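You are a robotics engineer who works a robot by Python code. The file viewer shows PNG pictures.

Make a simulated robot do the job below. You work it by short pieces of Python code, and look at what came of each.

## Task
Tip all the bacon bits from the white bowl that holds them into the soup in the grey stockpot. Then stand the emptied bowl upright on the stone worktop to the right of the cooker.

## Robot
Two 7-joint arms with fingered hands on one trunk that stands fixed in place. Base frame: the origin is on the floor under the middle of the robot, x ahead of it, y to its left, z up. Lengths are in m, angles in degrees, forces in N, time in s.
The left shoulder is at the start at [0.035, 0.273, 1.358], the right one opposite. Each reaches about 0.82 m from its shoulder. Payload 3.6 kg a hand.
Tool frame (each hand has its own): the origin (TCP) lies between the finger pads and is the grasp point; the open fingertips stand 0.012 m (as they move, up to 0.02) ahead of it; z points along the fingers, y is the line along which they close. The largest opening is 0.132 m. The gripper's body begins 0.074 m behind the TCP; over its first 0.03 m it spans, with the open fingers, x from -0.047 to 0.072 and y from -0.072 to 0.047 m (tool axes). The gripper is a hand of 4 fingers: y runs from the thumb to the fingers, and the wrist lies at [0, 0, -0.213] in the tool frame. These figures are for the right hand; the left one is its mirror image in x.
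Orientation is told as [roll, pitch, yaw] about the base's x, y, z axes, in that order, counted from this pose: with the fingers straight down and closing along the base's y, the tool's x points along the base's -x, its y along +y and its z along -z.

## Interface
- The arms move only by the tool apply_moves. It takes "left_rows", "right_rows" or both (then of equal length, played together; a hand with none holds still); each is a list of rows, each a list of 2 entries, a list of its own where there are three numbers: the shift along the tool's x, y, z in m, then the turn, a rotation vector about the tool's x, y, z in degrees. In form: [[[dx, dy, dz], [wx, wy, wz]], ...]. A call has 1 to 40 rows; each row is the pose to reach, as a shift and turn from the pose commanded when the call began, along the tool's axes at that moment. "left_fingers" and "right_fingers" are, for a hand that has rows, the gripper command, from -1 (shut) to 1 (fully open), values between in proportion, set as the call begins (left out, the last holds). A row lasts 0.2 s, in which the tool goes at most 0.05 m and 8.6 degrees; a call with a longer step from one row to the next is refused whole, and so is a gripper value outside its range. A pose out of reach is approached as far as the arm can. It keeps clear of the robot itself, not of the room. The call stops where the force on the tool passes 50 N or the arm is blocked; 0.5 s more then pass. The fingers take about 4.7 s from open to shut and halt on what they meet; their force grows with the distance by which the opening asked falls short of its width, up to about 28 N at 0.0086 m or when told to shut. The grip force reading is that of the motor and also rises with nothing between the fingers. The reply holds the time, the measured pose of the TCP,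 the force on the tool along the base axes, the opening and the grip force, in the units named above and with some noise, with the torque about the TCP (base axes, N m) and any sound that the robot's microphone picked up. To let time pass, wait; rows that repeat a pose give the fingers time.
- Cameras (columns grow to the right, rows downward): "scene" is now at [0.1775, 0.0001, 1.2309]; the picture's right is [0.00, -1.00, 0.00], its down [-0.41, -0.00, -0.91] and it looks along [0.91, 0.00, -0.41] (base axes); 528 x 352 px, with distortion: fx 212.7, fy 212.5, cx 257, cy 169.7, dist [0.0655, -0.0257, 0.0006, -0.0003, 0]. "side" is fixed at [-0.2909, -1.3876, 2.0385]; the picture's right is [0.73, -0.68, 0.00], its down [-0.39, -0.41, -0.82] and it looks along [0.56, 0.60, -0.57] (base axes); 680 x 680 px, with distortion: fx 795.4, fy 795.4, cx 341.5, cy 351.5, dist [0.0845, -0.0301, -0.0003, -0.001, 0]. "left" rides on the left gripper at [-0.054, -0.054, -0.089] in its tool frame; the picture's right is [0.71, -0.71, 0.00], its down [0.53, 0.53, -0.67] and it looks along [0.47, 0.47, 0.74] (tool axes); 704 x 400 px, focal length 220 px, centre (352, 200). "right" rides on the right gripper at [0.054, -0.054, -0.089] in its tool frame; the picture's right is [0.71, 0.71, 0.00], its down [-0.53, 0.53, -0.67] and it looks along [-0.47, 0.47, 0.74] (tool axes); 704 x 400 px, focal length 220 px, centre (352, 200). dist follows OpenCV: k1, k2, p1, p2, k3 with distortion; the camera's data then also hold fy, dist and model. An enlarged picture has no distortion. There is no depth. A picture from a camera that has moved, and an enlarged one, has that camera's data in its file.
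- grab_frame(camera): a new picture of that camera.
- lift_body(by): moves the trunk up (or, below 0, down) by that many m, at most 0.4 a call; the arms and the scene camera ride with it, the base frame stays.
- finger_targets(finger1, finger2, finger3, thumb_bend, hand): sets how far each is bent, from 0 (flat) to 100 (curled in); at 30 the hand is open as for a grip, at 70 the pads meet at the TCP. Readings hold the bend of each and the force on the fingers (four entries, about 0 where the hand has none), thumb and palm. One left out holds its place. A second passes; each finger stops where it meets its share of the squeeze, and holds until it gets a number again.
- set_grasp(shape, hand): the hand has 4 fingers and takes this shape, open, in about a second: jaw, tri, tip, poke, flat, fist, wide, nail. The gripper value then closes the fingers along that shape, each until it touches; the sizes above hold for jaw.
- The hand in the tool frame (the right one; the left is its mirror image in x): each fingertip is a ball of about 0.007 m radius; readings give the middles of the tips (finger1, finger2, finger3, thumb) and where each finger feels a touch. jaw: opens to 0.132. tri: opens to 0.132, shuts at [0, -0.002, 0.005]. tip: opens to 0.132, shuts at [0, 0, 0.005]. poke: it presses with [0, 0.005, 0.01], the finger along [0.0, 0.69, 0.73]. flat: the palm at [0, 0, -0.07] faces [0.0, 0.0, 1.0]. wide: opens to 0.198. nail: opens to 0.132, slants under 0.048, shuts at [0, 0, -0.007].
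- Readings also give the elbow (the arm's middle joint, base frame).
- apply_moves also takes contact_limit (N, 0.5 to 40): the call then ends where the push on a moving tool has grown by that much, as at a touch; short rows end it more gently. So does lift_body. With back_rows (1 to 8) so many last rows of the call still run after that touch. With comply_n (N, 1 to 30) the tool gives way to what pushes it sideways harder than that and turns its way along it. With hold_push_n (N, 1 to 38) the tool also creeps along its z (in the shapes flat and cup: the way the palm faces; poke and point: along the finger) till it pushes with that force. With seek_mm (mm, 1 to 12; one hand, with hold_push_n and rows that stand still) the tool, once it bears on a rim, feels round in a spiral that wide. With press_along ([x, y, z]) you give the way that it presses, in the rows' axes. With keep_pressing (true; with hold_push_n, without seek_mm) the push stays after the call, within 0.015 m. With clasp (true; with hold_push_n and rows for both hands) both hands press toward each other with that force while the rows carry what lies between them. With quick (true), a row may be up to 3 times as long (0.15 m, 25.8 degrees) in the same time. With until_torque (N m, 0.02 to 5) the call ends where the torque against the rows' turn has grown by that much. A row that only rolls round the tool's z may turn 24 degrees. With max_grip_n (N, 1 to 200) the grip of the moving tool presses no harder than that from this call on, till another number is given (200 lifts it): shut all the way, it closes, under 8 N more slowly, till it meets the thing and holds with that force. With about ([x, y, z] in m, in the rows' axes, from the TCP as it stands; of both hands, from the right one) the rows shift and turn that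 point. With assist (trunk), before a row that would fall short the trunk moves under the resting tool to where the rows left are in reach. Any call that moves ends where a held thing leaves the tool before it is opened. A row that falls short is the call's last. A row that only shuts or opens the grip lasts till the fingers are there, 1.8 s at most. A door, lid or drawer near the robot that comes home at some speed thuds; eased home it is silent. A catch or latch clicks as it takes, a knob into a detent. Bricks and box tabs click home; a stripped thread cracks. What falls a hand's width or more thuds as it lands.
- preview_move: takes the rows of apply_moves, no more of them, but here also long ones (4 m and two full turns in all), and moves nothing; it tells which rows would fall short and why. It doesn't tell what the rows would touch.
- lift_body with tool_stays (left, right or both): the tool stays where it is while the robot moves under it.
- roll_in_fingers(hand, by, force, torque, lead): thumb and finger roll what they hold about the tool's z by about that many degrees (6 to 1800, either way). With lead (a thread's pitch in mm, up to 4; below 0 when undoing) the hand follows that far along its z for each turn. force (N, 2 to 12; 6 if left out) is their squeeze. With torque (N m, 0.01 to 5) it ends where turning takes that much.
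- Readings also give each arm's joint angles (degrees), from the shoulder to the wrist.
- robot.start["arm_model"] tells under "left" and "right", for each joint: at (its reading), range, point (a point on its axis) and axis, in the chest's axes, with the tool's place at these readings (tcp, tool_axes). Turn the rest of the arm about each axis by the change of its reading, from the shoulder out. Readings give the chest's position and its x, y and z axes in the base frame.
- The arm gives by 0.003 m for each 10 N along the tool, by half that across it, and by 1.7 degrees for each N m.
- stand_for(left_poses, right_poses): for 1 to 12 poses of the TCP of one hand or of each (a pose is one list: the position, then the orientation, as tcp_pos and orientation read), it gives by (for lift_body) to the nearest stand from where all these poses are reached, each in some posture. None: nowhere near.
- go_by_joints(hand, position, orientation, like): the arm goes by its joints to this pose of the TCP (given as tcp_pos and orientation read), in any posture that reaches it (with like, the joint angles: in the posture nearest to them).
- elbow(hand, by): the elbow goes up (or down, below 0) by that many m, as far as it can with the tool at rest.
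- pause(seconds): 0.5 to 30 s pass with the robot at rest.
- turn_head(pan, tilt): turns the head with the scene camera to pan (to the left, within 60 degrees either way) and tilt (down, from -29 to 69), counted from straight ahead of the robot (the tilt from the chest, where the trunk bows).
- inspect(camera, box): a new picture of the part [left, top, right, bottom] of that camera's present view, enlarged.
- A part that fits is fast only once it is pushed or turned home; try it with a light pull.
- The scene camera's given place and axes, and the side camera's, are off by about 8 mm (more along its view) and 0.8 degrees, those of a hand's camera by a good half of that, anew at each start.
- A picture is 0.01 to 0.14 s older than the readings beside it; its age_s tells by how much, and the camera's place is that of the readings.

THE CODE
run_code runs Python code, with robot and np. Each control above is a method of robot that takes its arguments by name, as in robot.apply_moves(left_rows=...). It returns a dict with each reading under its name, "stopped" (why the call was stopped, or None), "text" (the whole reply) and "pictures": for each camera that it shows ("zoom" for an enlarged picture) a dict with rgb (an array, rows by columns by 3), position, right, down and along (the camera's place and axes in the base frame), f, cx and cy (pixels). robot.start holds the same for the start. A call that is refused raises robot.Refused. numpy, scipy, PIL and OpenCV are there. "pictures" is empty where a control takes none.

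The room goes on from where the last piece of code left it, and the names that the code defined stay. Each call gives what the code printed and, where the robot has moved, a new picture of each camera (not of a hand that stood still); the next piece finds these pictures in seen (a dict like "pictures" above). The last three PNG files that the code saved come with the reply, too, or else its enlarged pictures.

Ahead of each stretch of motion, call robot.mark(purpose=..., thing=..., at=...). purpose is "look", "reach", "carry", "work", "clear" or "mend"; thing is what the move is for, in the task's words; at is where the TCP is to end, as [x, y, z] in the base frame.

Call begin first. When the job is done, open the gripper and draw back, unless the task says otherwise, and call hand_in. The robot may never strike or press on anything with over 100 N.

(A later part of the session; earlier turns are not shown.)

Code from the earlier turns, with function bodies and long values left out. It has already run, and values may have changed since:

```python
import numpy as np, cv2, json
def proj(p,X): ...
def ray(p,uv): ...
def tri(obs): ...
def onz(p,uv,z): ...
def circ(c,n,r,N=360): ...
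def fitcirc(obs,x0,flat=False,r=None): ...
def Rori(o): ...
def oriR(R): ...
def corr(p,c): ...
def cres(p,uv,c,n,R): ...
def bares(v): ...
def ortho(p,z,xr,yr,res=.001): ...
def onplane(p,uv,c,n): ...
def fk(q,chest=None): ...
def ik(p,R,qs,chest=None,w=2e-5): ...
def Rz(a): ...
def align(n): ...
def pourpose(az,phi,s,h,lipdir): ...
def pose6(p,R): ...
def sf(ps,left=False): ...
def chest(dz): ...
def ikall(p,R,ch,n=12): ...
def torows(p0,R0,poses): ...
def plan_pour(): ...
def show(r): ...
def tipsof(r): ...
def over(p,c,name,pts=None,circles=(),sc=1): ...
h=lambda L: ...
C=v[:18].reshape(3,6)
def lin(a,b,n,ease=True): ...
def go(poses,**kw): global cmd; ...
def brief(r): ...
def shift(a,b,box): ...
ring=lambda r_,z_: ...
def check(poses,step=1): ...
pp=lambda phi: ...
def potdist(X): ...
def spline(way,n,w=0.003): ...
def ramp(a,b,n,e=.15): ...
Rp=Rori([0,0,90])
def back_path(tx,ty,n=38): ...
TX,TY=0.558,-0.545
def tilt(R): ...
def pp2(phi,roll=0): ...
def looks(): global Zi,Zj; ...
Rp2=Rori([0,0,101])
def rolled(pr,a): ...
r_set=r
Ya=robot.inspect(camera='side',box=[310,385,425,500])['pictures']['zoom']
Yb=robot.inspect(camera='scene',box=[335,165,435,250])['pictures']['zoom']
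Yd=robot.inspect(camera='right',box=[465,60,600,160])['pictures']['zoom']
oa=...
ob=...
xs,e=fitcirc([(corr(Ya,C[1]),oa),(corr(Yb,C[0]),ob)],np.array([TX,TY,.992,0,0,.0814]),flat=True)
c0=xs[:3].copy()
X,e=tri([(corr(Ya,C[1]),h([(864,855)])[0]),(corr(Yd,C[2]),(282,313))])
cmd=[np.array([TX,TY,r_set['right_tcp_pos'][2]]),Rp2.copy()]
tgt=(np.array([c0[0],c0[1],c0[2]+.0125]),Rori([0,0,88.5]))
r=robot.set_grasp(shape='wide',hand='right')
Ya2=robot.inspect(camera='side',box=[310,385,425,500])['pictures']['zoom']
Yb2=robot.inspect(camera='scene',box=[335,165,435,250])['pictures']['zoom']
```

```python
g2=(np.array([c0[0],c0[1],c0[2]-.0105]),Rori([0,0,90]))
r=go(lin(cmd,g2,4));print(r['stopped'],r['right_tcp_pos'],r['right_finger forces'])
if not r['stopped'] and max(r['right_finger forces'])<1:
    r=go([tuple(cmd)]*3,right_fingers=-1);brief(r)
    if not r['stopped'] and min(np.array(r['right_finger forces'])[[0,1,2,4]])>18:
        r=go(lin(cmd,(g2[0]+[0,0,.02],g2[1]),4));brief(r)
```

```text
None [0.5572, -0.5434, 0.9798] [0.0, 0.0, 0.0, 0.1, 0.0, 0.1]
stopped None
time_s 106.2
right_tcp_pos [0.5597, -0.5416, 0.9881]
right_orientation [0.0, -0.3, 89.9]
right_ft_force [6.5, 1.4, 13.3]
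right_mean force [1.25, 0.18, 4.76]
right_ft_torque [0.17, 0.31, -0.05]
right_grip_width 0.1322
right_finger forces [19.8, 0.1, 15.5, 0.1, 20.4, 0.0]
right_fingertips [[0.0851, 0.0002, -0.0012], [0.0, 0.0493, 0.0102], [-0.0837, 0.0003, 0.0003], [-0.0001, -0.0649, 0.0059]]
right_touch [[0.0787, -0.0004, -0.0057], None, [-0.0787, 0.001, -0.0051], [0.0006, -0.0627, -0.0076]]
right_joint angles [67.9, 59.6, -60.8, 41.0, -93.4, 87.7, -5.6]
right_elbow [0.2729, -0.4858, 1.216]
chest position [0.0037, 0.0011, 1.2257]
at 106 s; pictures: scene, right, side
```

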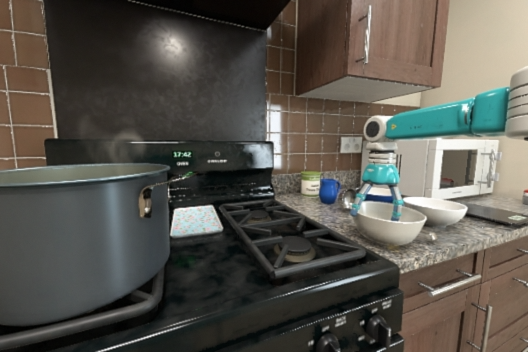

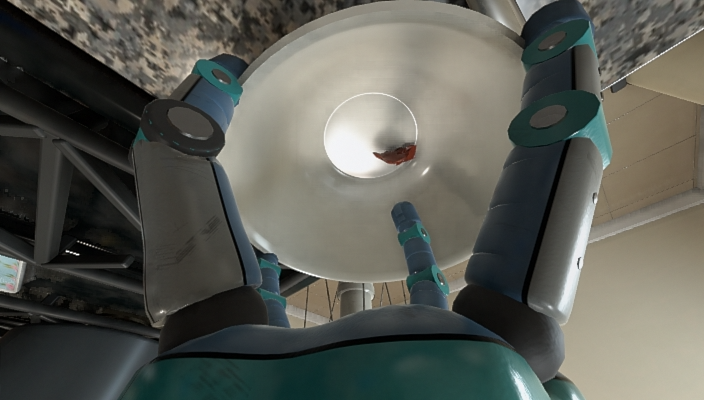

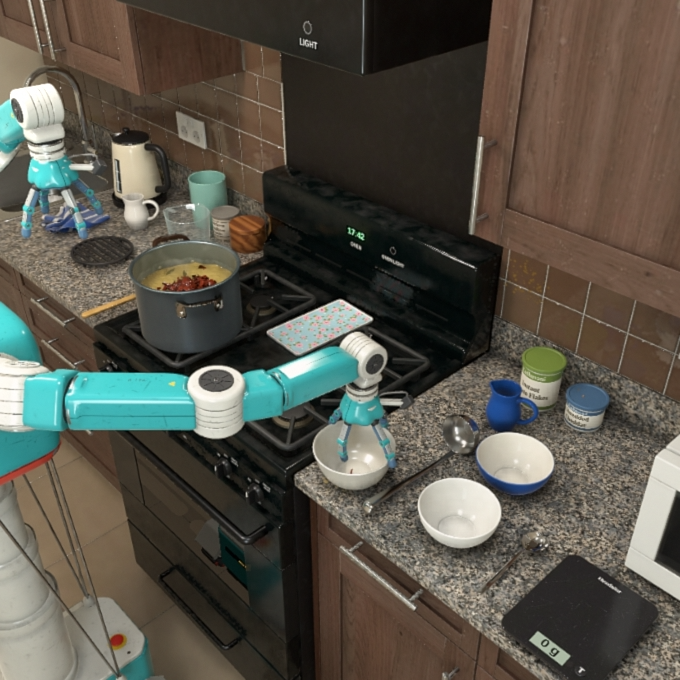

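```python
r=robot.pause(seconds=0.5);brief(r);print(r['right_bend']);r_bad=r
Ya3=robot.inspect(camera='side',box=[300,385,415,500])['pictures']['zoom']
Yb3=robot.inspect(camera='scene',box=[340,165,440,255])['pictures']['zoom']
Yc3=robot.grab_frame(camera='right')['pictures']['right']
over(Ya3,C[1],'a.png',tipsof(r),[(c0,[0,0,1],.0817)],2);over(Yb3,C[0],'b.png',tipsof(r),[(c0,[0,0,1],.0817)],2)
```

```text
stopped None
time_s 110.4
right_tcp_pos [0.5594, -0.5439, 0.9856]
right_orientation [-0.2, 0.2, 90.0]
right_ft_force [4.2, -0.9, 8.9]
right_mean force [4.35, -0.34, 8.74]
right_ft_torque [-0.13, 0.12, 0.02]
right_grip_width 0.1193
right_finger forces [21.3, 0.0, 14.7, 0.0, 13.8, 0.0]
right_fingertips [[0.0835, 0.0, -0.0006], [-0.0004, 0.0425, 0.0108], [-0.0832, 0.0001, 0.0], [0.0, -0.0651, 0.0054]]
right_touch [[0.0793, 0.0001, -0.0063], None, [-0.0765, 0.0014, -0.0055], [0.0002, -0.0588, -0.0062]]
right_joint angles [67.4, 60.0, -60.9, 42.0, -93.7, 87.1, -5.1]
right_elbow [0.2742, -0.4857, 1.2152]
chest position [0.0035, 0.0007, 1.2258]
[19.0, 47.0, 20.0, 37.0]
a.png [[545.1, 472.2], [272.3, 433.3], [195.4, 234.8], [499.0, 274.5]]
b.png [[307.2, 164.3], [280.6, 214.7], [129.4, 194.0], [145.3, 160.7]]
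at 110 s; pictures: scene, right, side, a.png, b.png
```

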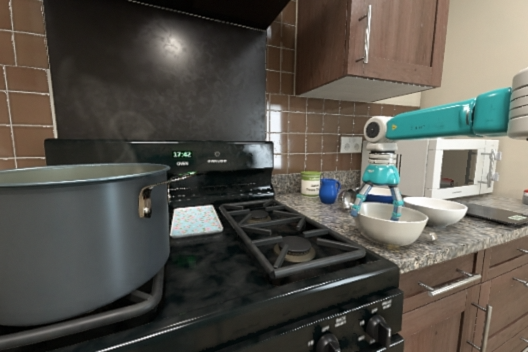

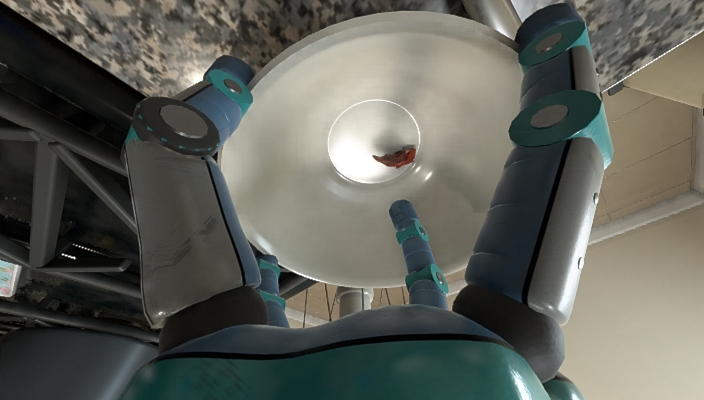

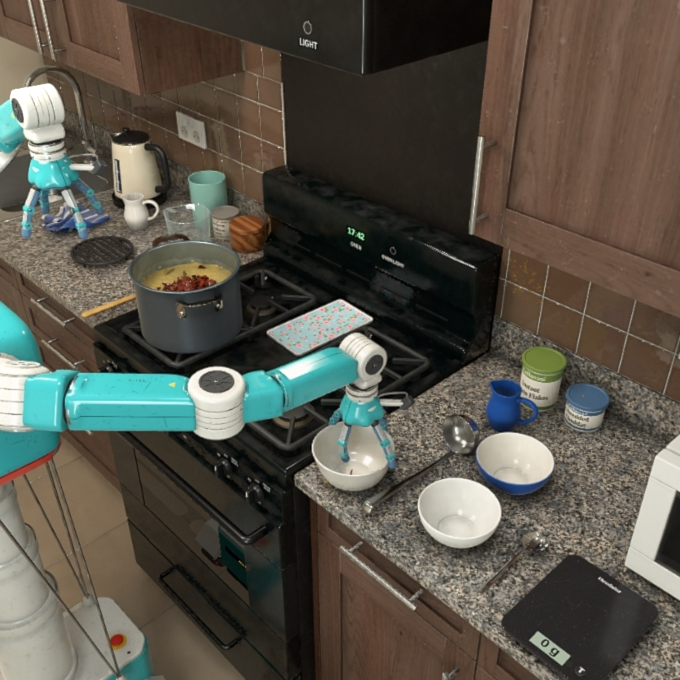

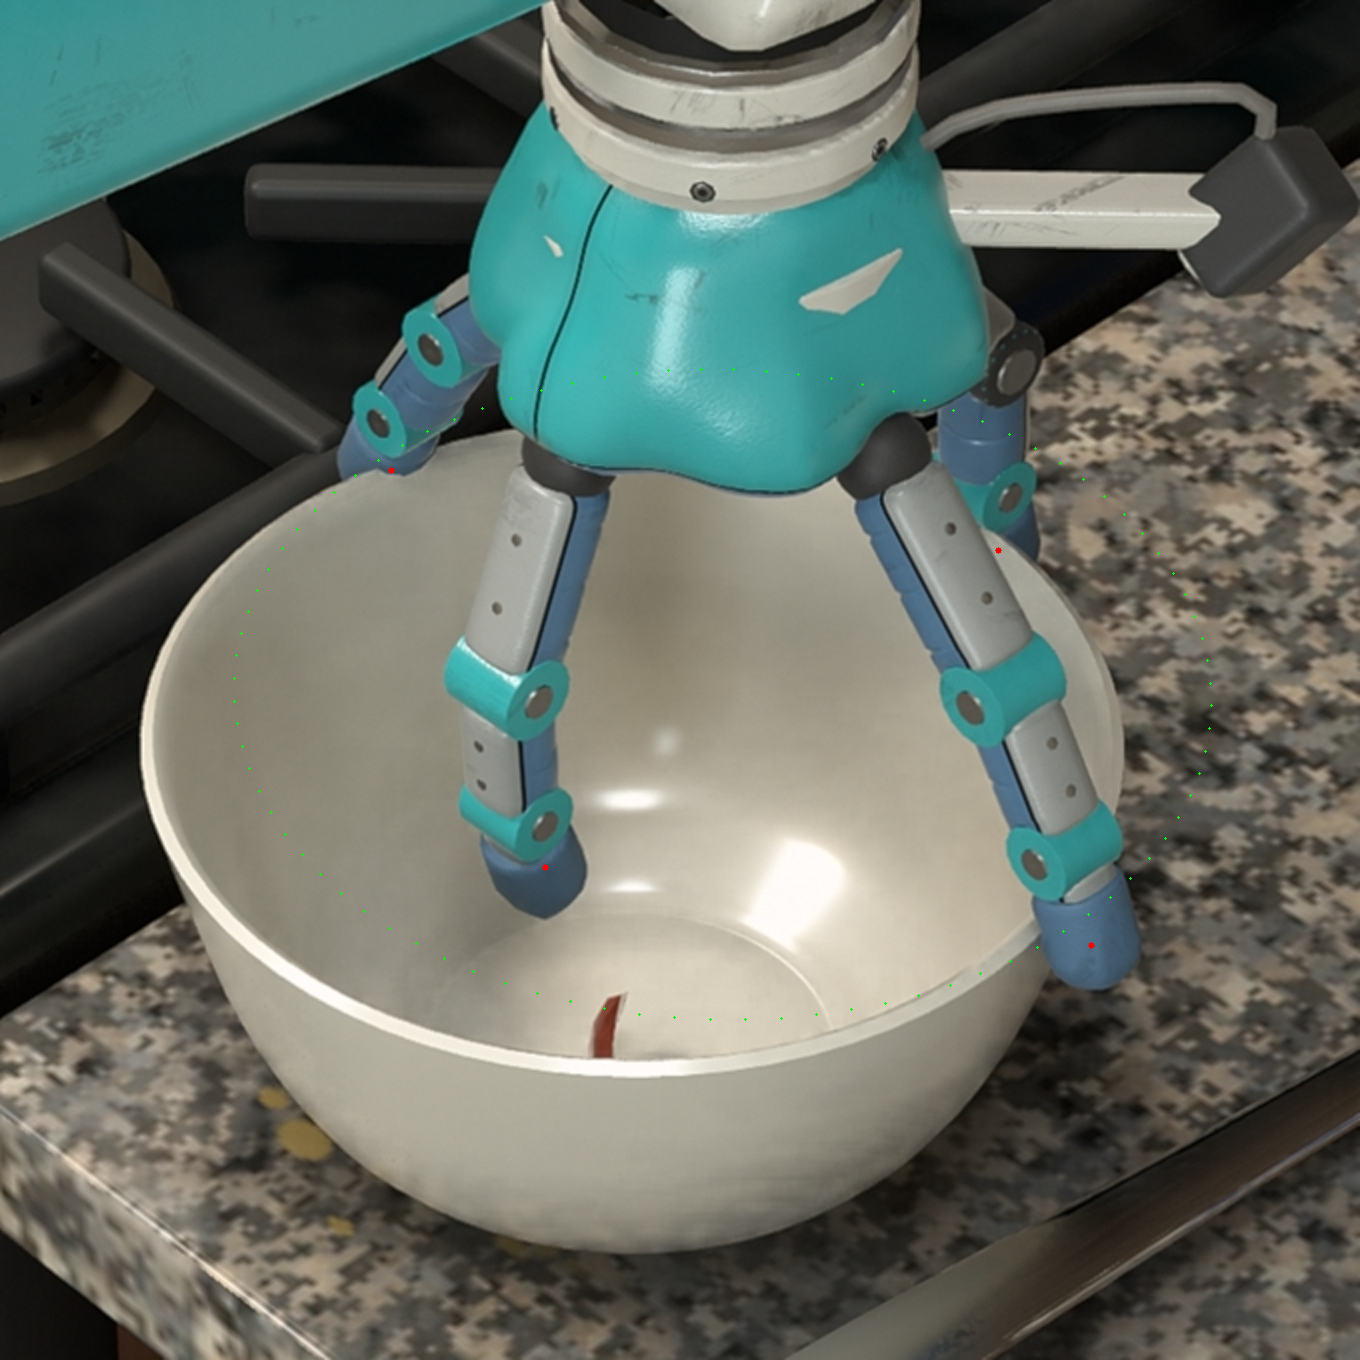

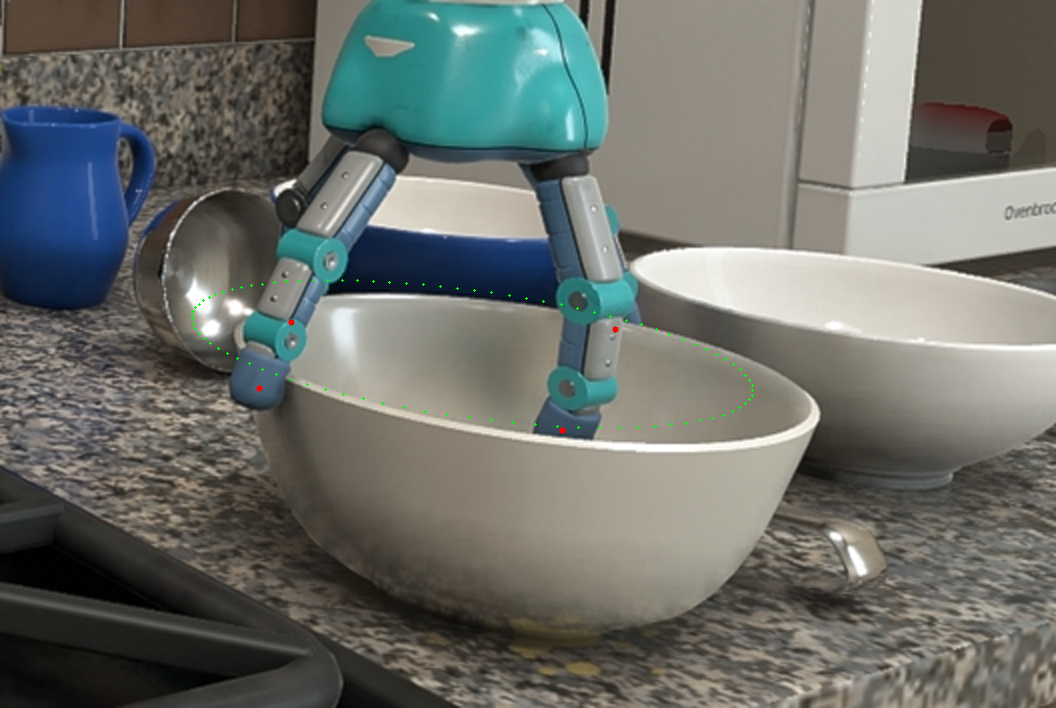

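```python
r=go([tuple(cmd)]*2,right_fingers=0.70);brief(r)
Ya4=robot.inspect(camera='side',box=[300,385,415,500])['pictures']['zoom']
Yb4=robot.inspect(camera='scene',box=[340,165,440,255])['pictures']['zoom']
c1=c0+[-.024,.002,0]
over(Ya4,C[1],'a.png',tipsof(r),[(c1,[0,0,1],.0817)],2);over(Yb4,C[0],'b.png',tipsof(r),[(c1,[0,0,1],.0817)],2)
```

```text
stopped None
time_s 113.8
right_tcp_pos [0.5594, -0.5447, 0.9871]
right_orientation [0.1, 0.2, 90.0]
right_ft_force [-0.7, 0.5, 0.2]
right_mean force [0.24, 0.01, 0.07]
right_ft_torque [-0.01, 0.0, -0.04]
right_grip_width 0.1695
right_finger forces [0.0, 0.0, 0.1, 0.0, 0.0, 0.1]
right_fingertips [[0.0915, -0.0005, -0.0072], [0.0001, 0.0893, -0.006], [-0.0897, -0.0005, -0.0063], [0.0003, -0.0914, -0.0074]]
right_joint angles [67.8, 59.9, -61.0, 41.5, -93.7, 87.6, -5.4]
right_elbow [0.2778, -0.4879, 1.2135]
chest position [0.0043, -0.0004, 1.2259]
a.png [[566.8, 466.4], [170.6, 460.4], [185.2, 209.1], [555.3, 210.9]]
b.png [[315.5, 151.2], [360.7, 209.2], [122.0, 182.6], [119.8, 133.6]]
at 114 s; pictures: scene, right, side, a.png, b.png
```

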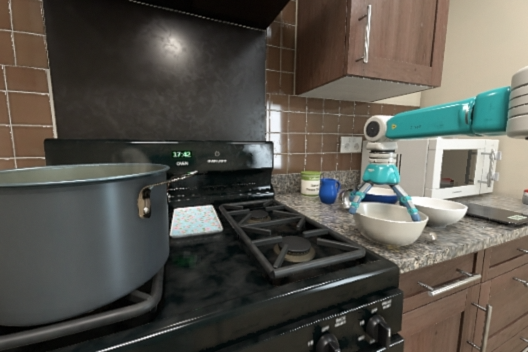

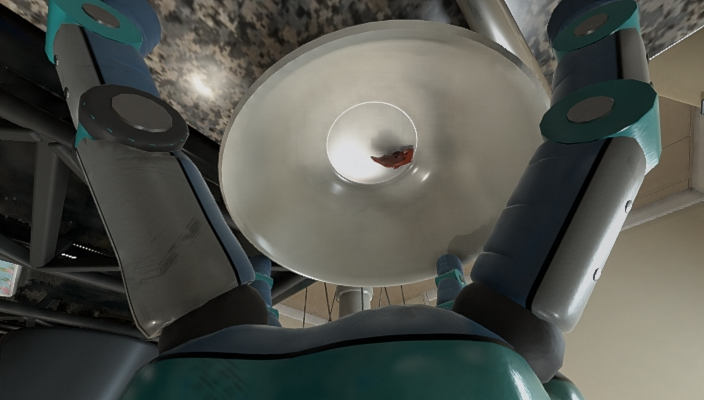

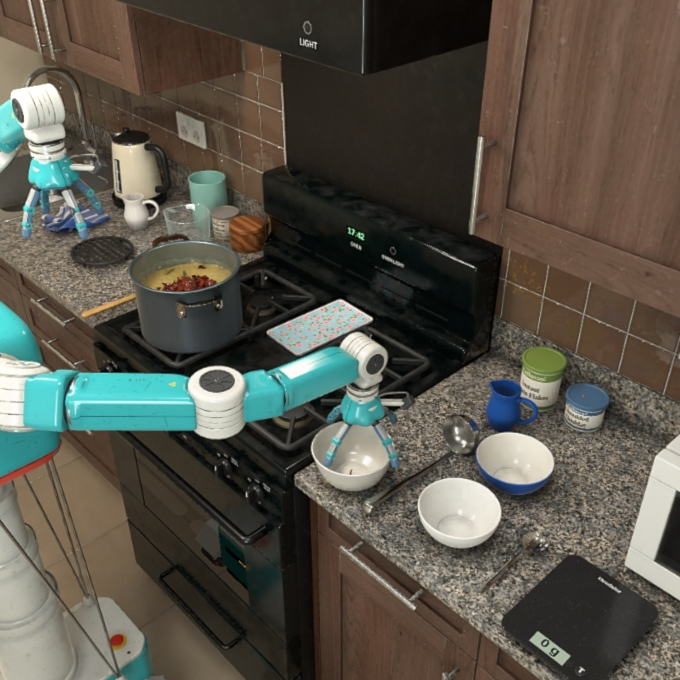

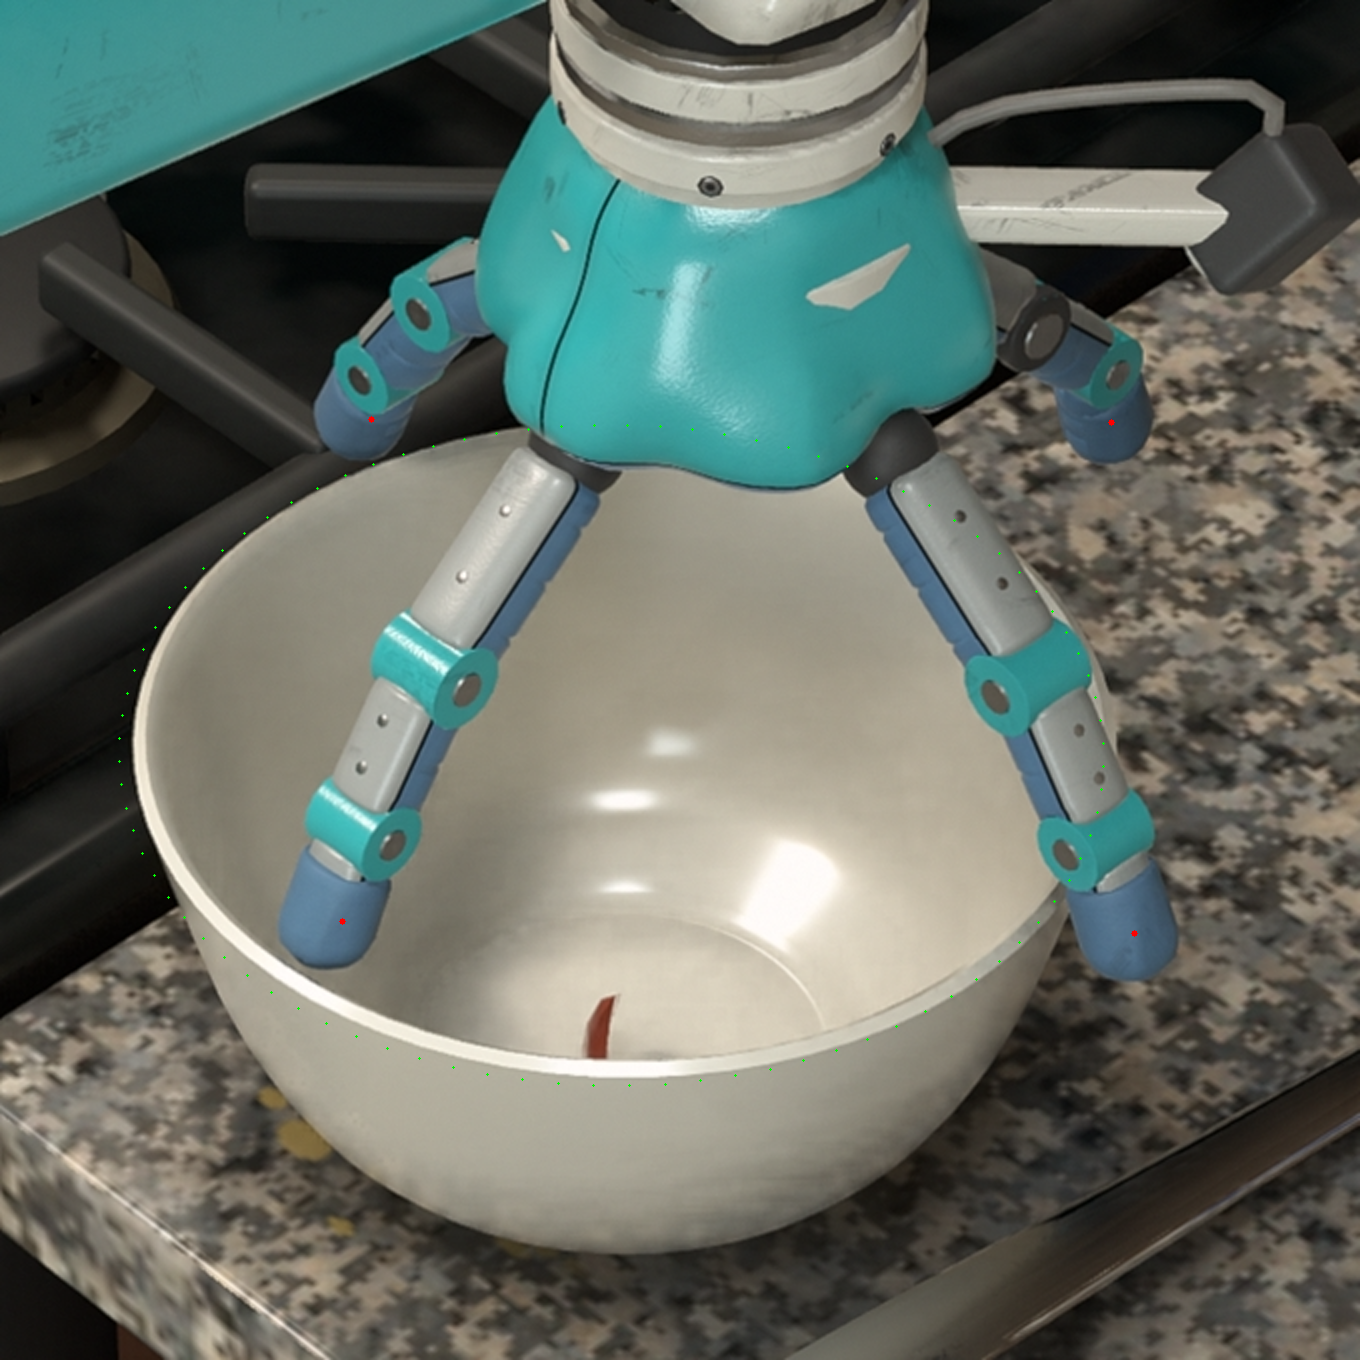

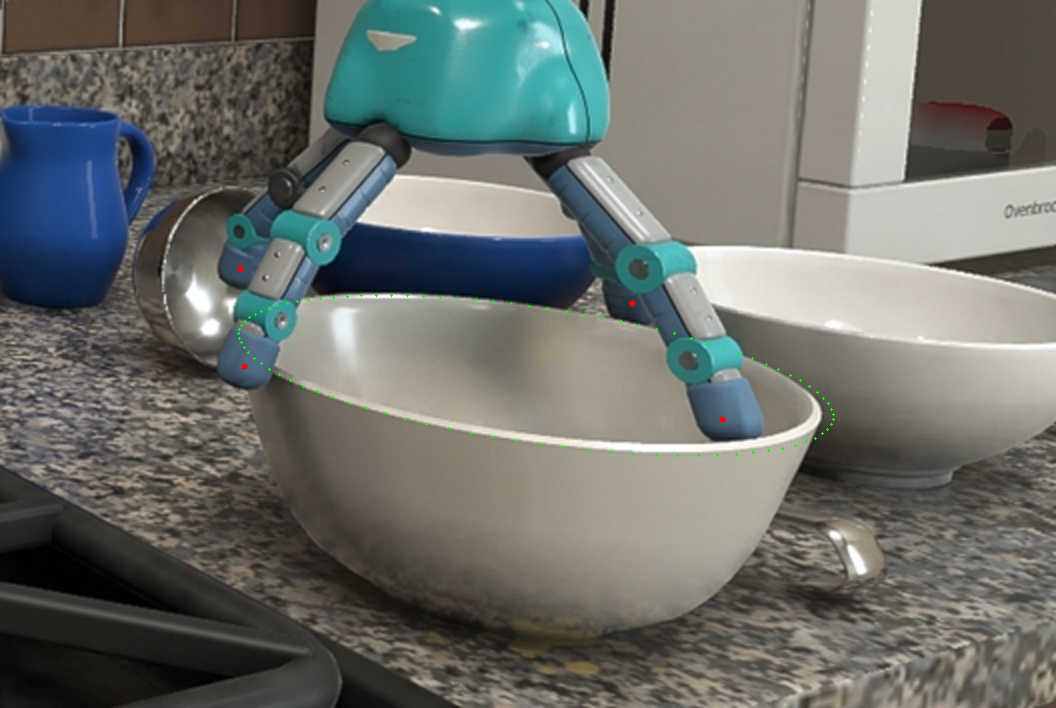

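```python
oa=h([(133,745),(152,650),(215,565),(310,497),(420,450),(520,429),(1040,590),(1113,720),(1040,925),(900,1020),(770,1063),(630,1078),(480,1063),(340,1015),(230,940),(160,850)])
ob=h([(320,297),(400,293),(500,302),(600,317),(760,364),(805,390),(821,416),(790,441),(690,453),(560,447),(440,431),(350,406),(285,379)])
xs,e=fitcirc([(corr(Ya4,C[1]),oa),(corr(Yb4,C[0]),ob)],np.array([*c1,0,0,.0814]),flat=True);print(xs,e)
c1=xs[:3].copy()
cmd=[np.array(r['right_tcp_pos']),Rori([0,0,90])]
g3=(np.array([c1[0],c1[1],0.9835]),Rp)
robot.mark(purpose='mend',thing='grip the white bowl again to tip out the last bacon bit',at=g3[0].round(3).tolist())
r=go(lin(cmd,(cmd[0]+[0,0,.014],Rp),2,ease=False))
r=go(spline([tuple(cmd),(np.array([c1[0]+.004,c1[1],0.999]),Rp),g3],7),right_fingers=0.9);brief(r)
Hc=robot.grab_frame(camera='right')['pictures']['right']
Ya5=robot.inspect(camera='side',box=[300,385,415,500])['pictures']['zoom']
Yb5=robot.inspect(camera='scene',box=[340,165,440,255])['pictures']['zoom']
over(Ya5,C[1],'a.png',tipsof(r),[(c1,[0,0,1],.0817)],1);over(Yb5,C[0],'b.png',tipsof(r),[(c1,[0,0,1],.0817)],2);over(Hc,C[2],'c.png',tipsof(r),[(c1,[0,0,1],.0817)],2)
```

```text
[ 5.36230628e-01 -5.41901777e-01  9.90773280e-01 -6.11069308e-04
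  0.00000000e+00  8.13737361e-02] 0.45371278572585605
stopped None
time_s 116.3
right_tcp_pos [0.5331, -0.5399, 0.9767]
right_orientation [0.1, 0.2, 90.0]
right_ft_force [0.0, 0.4, -0.1]
right_ft_torque [0.01, -0.01, 0.04]
right_grip_width 0.1887
right_finger forces [0.0, 0.0, 0.1, 0.0, 0.0, 0.0]
right_fingertips [[0.1019, 0.0, -0.0155], [0.0, 0.0965, -0.0115], [-0.1024, 0.0003, -0.0152], [-0.0001, -0.1017, -0.0156]]
right_joint angles [62.7, 66.2, -60.0, 54.8, -92.2, 85.9, 0.8]
right_elbow [0.246, -0.5168, 1.2139]
chest position [0.0042, -0.0004, 1.2259]
a.png [[521.6, 519.6], [83.8, 513.4], [93.3, 223.6], [512.0, 229.4]]
b.png [[359.1, 163.3], [417.8, 238.8], [134.5, 201.5], [130.7, 142.1]]
c.png [[676.4, -19.2], [456.4, 279.3], [244.8, 288.7], [35.1, -17.0]]
at 116 s; pictures: scene, right, side, a.png, b.png, c.png
```

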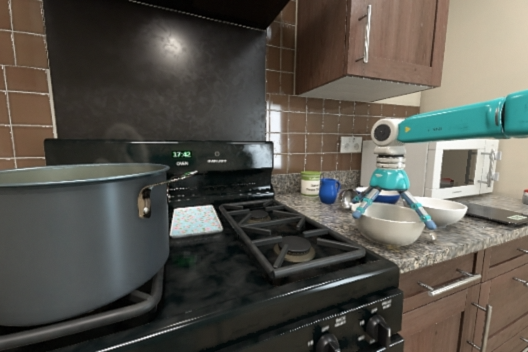

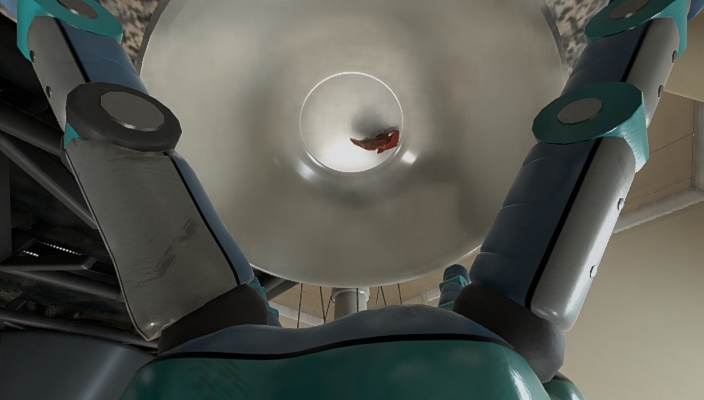

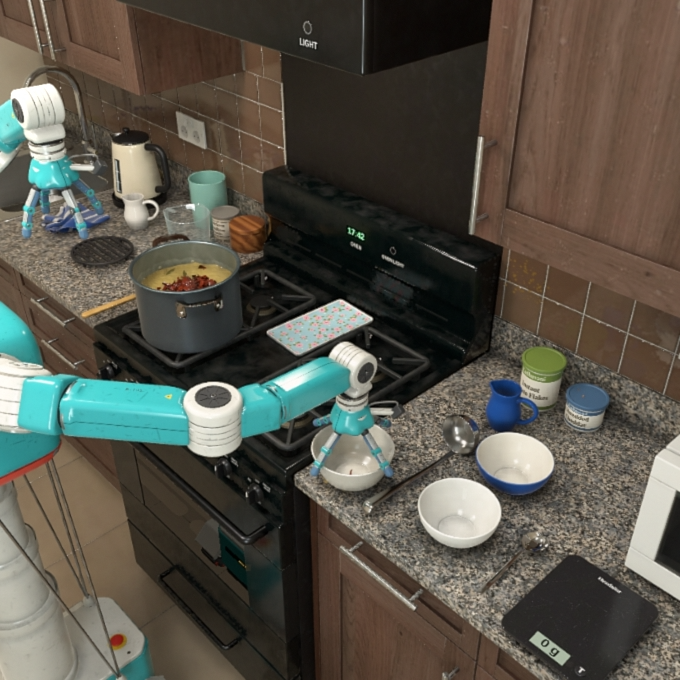

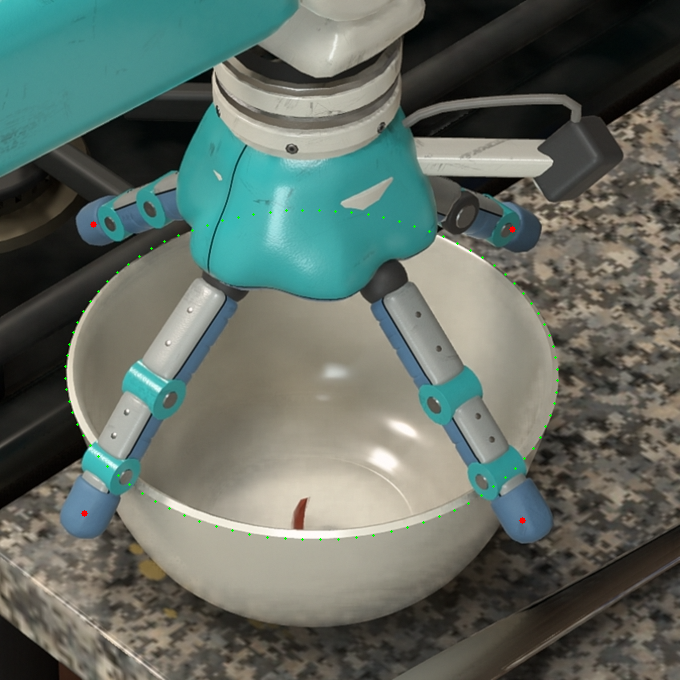

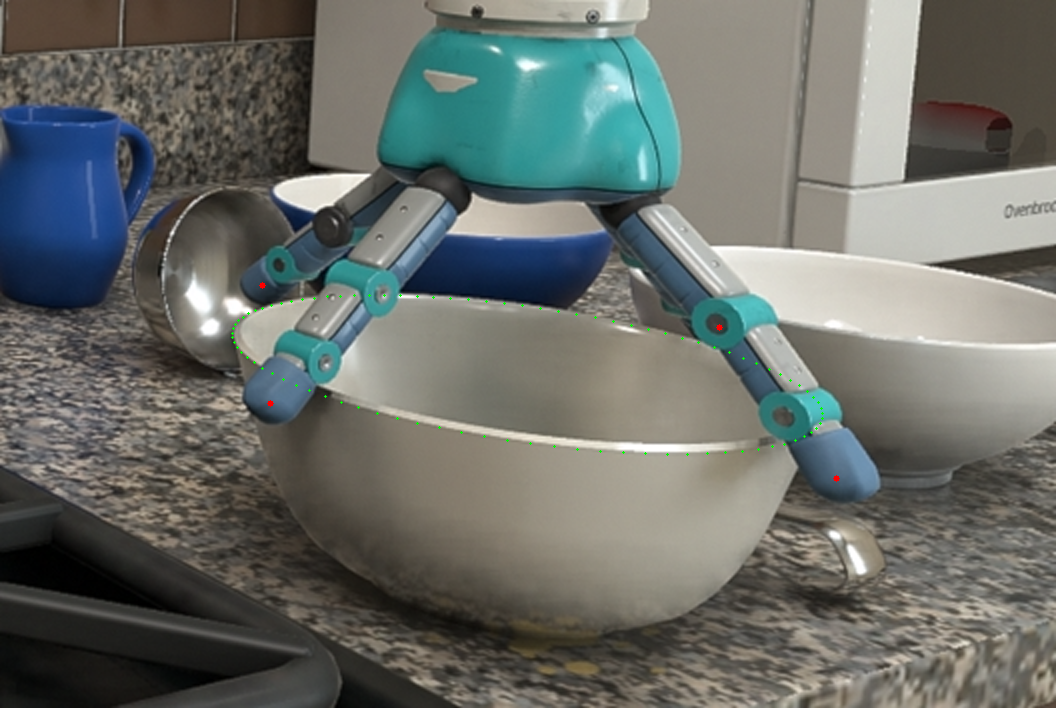

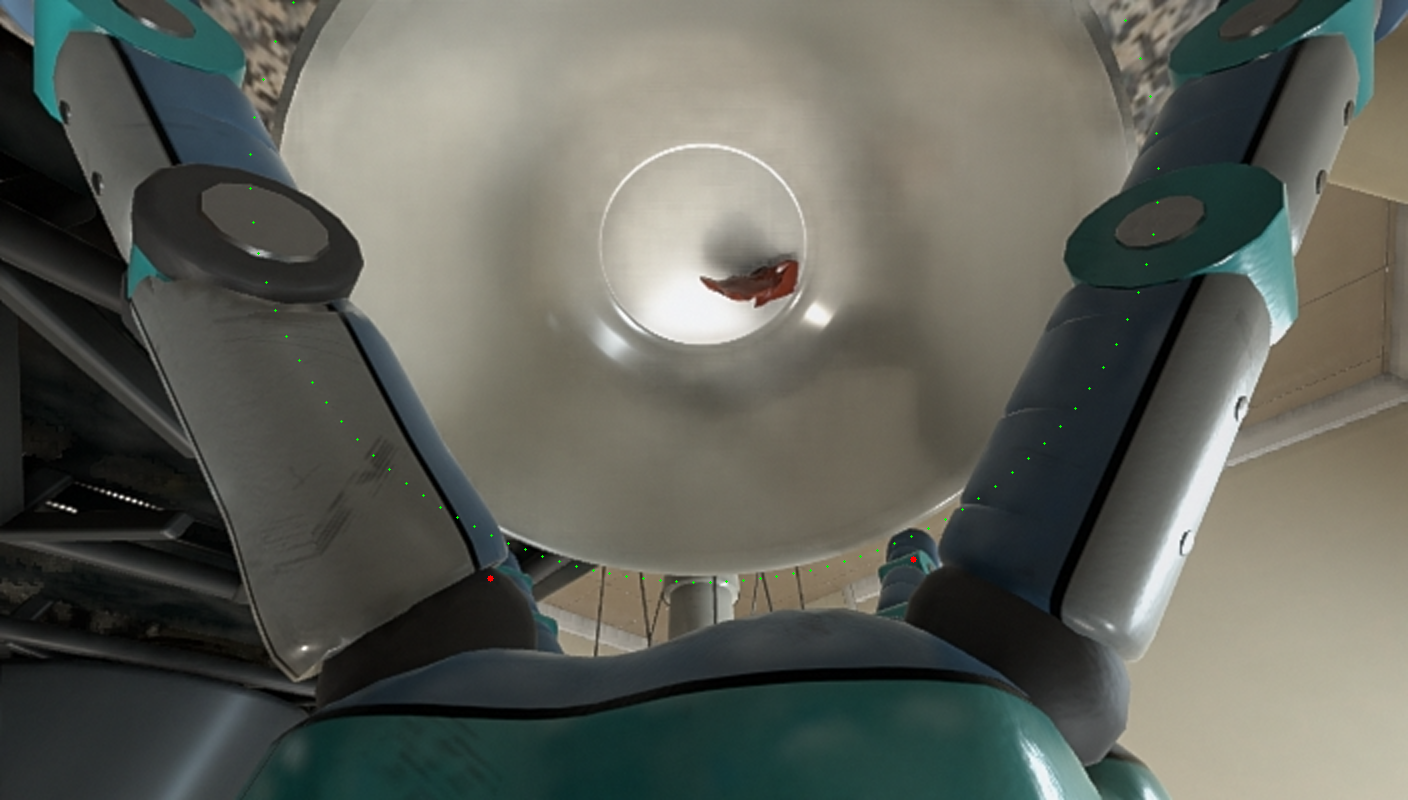

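```python
cmd=[np.array([0.5335,-0.5404,0.9770]),Rp.copy()]
g3=(np.array([c1[0],c1[1],0.983]),Rp)
r=go(lin(cmd,g3,3),right_fingers=0.74);brief(r)
Yb5=robot.inspect(camera='scene',box=[340,175,440,250])['pictures']['zoom']
Ya5=robot.inspect(camera='side',box=[300,385,415,500])['pictures']['zoom']
over(Ya5,C[1],'a.png',tipsof(r),[(c1,[0,0,1],.0817)],1);over(Yb5,C[0],'b.png',tipsof(r),[(c1,[0,0,1],.0817)],2)
```

```text
stopped None
time_s 117.4
right_tcp_pos [0.5372, -0.5425, 0.9828]
right_orientation [0.1, 0.2, 90.0]
right_ft_force [-0.6, 0.0, 0.7]
right_ft_torque [-0.01, 0.01, -0.01]
right_grip_width 0.1706
right_finger forces [0.0, 0.2, 0.1, 0.0, 0.0, 0.0]
right_fingertips [[0.0941, 0.0004, -0.007], [0.0001, 0.089, -0.0044], [-0.0897, -0.0003, -0.0052], [0.0006, -0.0913, -0.0072]]
right_joint angles [63.6, 65.8, -60.1, 53.7, -92.3, 86.6, 0.2]
right_elbow [0.2491, -0.5121, 1.2153]
chest position [0.0043, -0.0003, 1.2259]
a.png [[517.7, 511.5], [116.3, 502.7], [133.4, 247.0], [506.1, 247.2]]
b.png [[364.7, 152.2], [424.1, 231.7], [124.0, 195.3], [116.1, 129.1]]
at 117 s; pictures: scene, right, side, a.png, b.png
```

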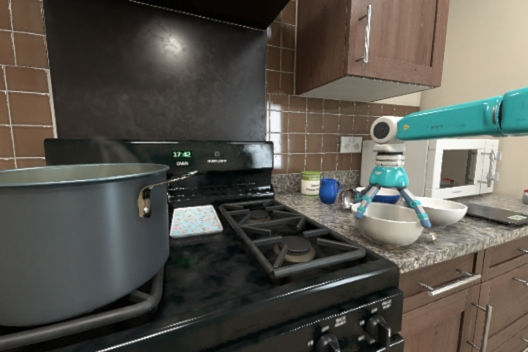

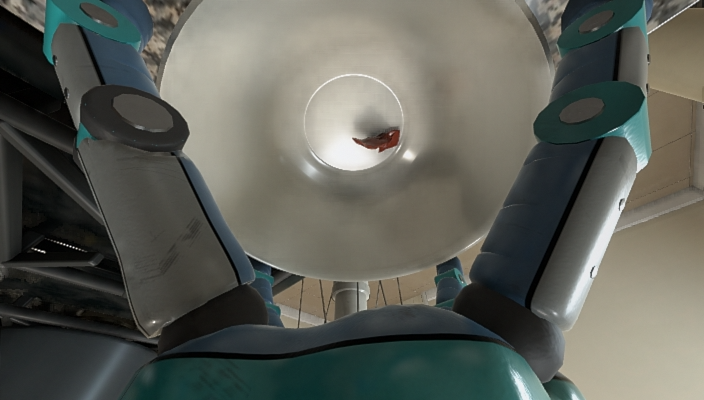

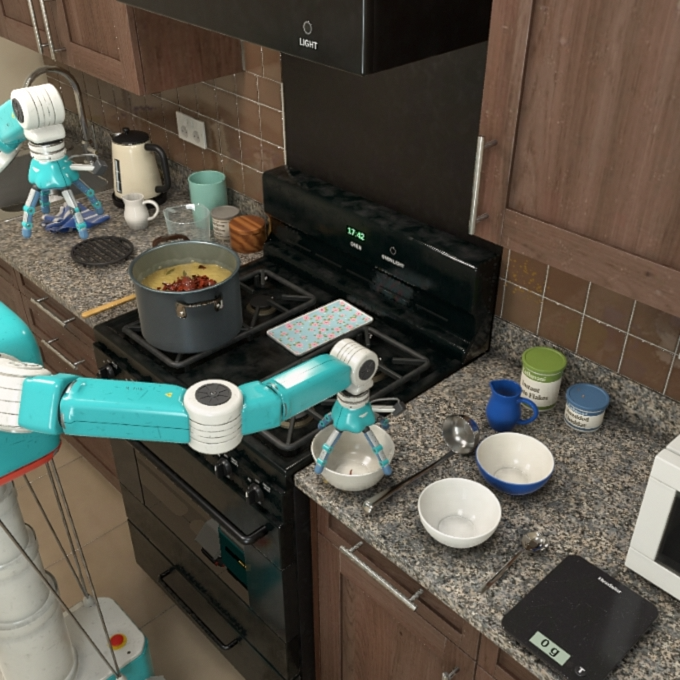

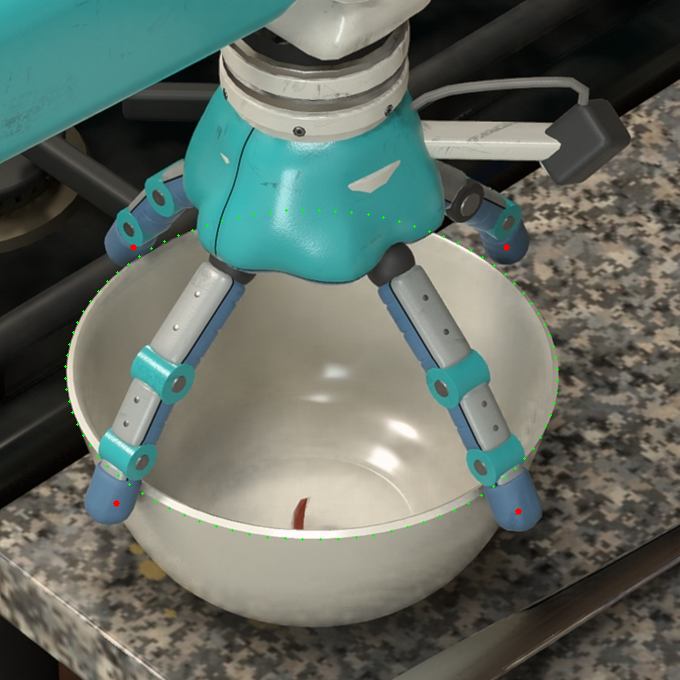

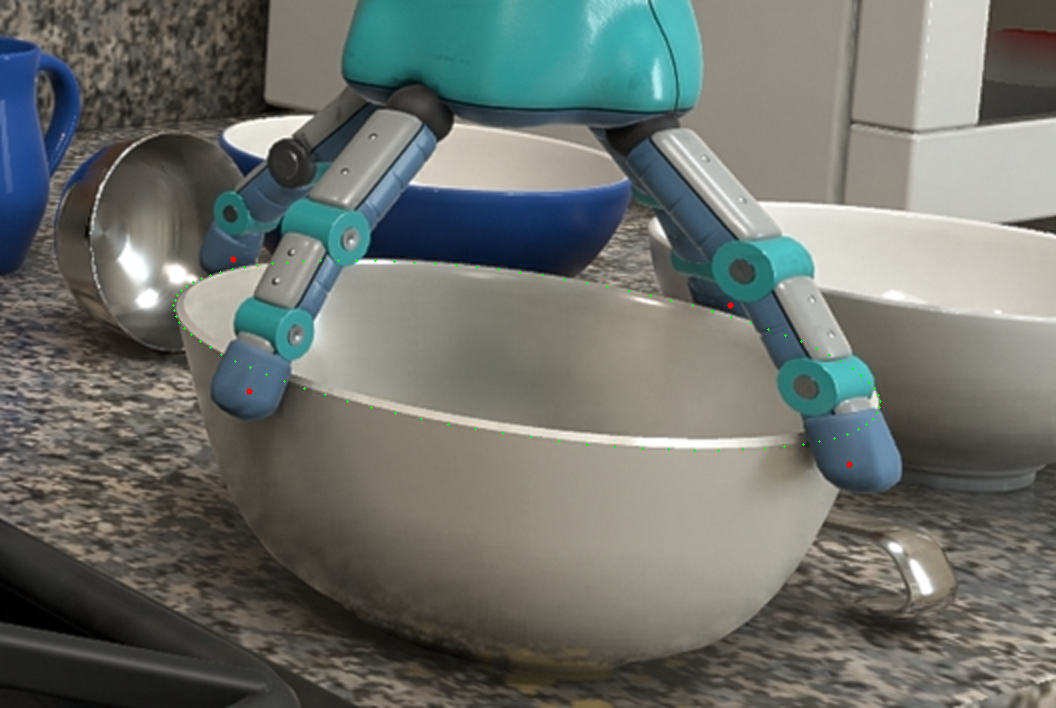

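```python
r=go([tuple(cmd)]*3,right_fingers=0.47,max_grip_n=7);brief(r);print(r['right_finger_force'])
```

```text
stopped None
time_s 118.5
right_tcp_pos [0.5363, -0.5415, 0.9842]
right_orientation [0.1, 0.3, 90.1]
right_ft_force [0.6, -1.2, 1.5]
right_mean force [0.3, -0.12, 1.24]
right_ft_torque [-0.06, 0.06, 0.04]
right_grip_width 0.1626
right_finger forces [5.2, 4.2, 5.1, 0.1, 3.2, 0.0]
right_fingertips [[0.0877, 0.0002, -0.0045], [-0.0005, 0.0871, -0.0046], [-0.0861, -0.0005, -0.0038], [-0.0004, -0.0868, -0.0044]]
right_touch [[0.0827, 0.0008, -0.0078], [-0.0008, 0.0816, -0.0078], [-0.0804, -0.0013, -0.0073], [-0.0002, -0.0803, -0.0079]]
right_joint angles [63.7, 65.8, -60.1, 53.7, -92.4, 86.7, 0.2]
right_elbow [0.2491, -0.5121, 1.2153]
chest position [0.004, -0.0002, 1.226]
7.2
at 119 s; pictures: scene, right, side
```

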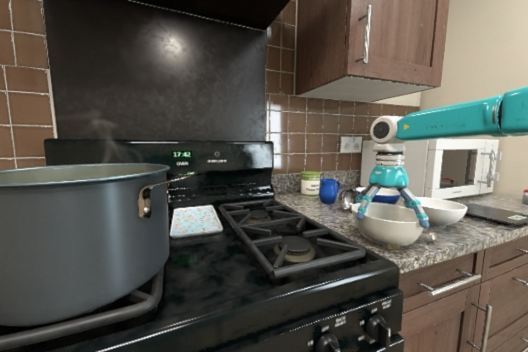

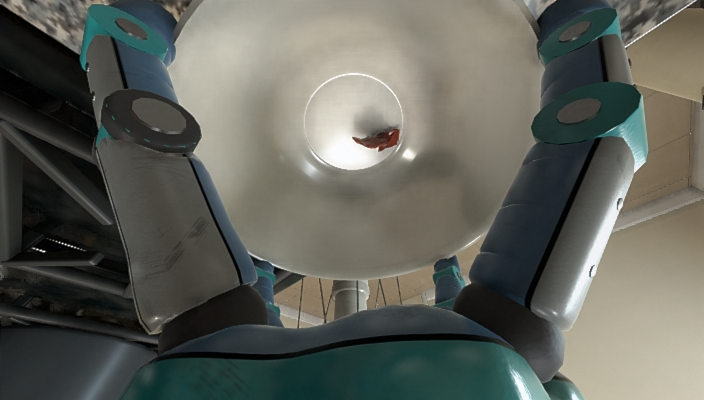

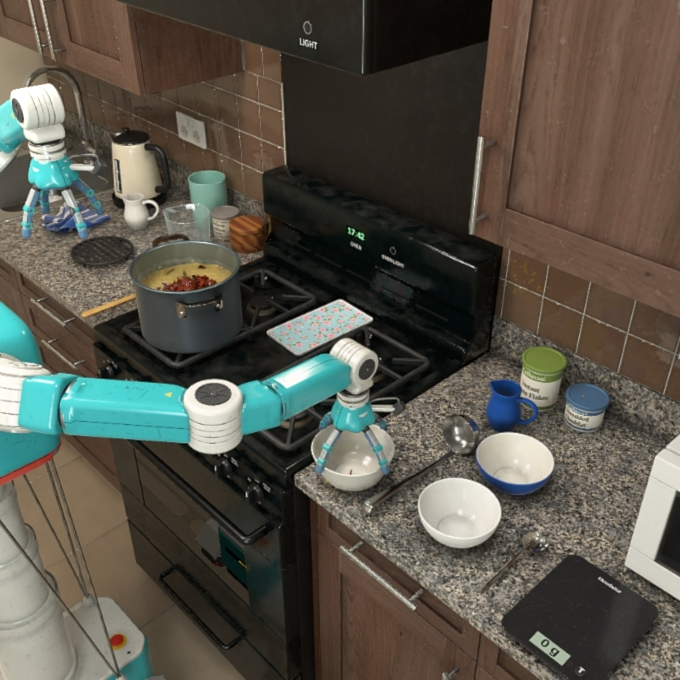

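```python
r=go([tuple(cmd)]*3,right_fingers=0.40,max_grip_n=22);brief(r);print(r['right_finger_force'])
Ha=robot.grab_frame(camera='right')['pictures']['right']['rgb']
if not r['stopped'] and min(np.array(r['right_finger forces'])[[0,1,2,4]])>12:
    robot.mark(purpose='mend',thing='tip the last bacon bit into the soup in the grey stockpot',at=pp(118)[0].round(3).tolist())
    r=go(lin(cmd,(g3[0]+[0,0,.02],Rp),4));brief(r)
    Hb=robot.grab_frame(camera='right')['pictures']['right']['rgb'];print(shift(Ha,Hb,(290,60,420,185)))
```

```text
stopped None
time_s 119.3
right_tcp_pos [0.536, -0.5408, 0.9852]
right_orientation [0.1, 0.3, 90.1]
right_ft_force [0.3, 1.3, 4.3]
right_mean force [0.24, -0.1, 3.14]
right_ft_torque [-0.01, 0.07, 0.05]
right_grip_width 0.161
right_finger forces [18.7, 18.2, 19.7, 0.1, 18.1, 0.1]
right_fingertips [[0.0865, 0.0, -0.0034], [-0.0003, 0.0844, -0.003], [-0.086, -0.0005, -0.0034], [0.0004, -0.0844, -0.0035]]
right_touch [[0.081, -0.0002, -0.0069], [-0.0001, 0.0809, -0.0072], [-0.0808, 0.0004, -0.0066], [-0.0002, -0.0797, -0.007]]
right_joint angles [63.8, 65.8, -60.1, 53.7, -92.3, 86.8, 0.1]
right_elbow [0.2472, -0.5139, 1.2197]
chest position [0.0039, 0.0, 1.226]
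22.4
stopped None
time_s 120.4
right_tcp_pos [0.5364, -0.5435, 1.0035]
right_orientation [0.1, 0.2, 90.0]
right_ft_force [0.2, 0.8, -4.2]
right_ft_torque [-0.02, 0.03, 0.0]
right_grip_width 0.16
right_finger forces [19.3, 18.3, 19.8, 0.0, 18.4, 0.0]
right_fingertips [[0.0858, 0.0001, -0.0026], [-0.0003, 0.0844, -0.003], [-0.086, -0.0005, -0.0034], [0.0004, -0.0844, -0.0035]]
right_touch [[0.0817, 0.0007, -0.0063], [-0.0002, 0.0812, -0.0057], [-0.0802, 0.0005, -0.0065], [-0.0002, -0.0796, -0.0071]]
right_joint angles [65.3, 66.8, -59.8, 54.2, -92.1, 88.7, 0.4]
right_elbow [0.244, -0.5153, 1.224]
chest position [0.0045, -0.0007, 1.2259]
(0.993, array([-0.28, -0.19], dtype=float32))
at 120 s; pictures: scene, right, side
```

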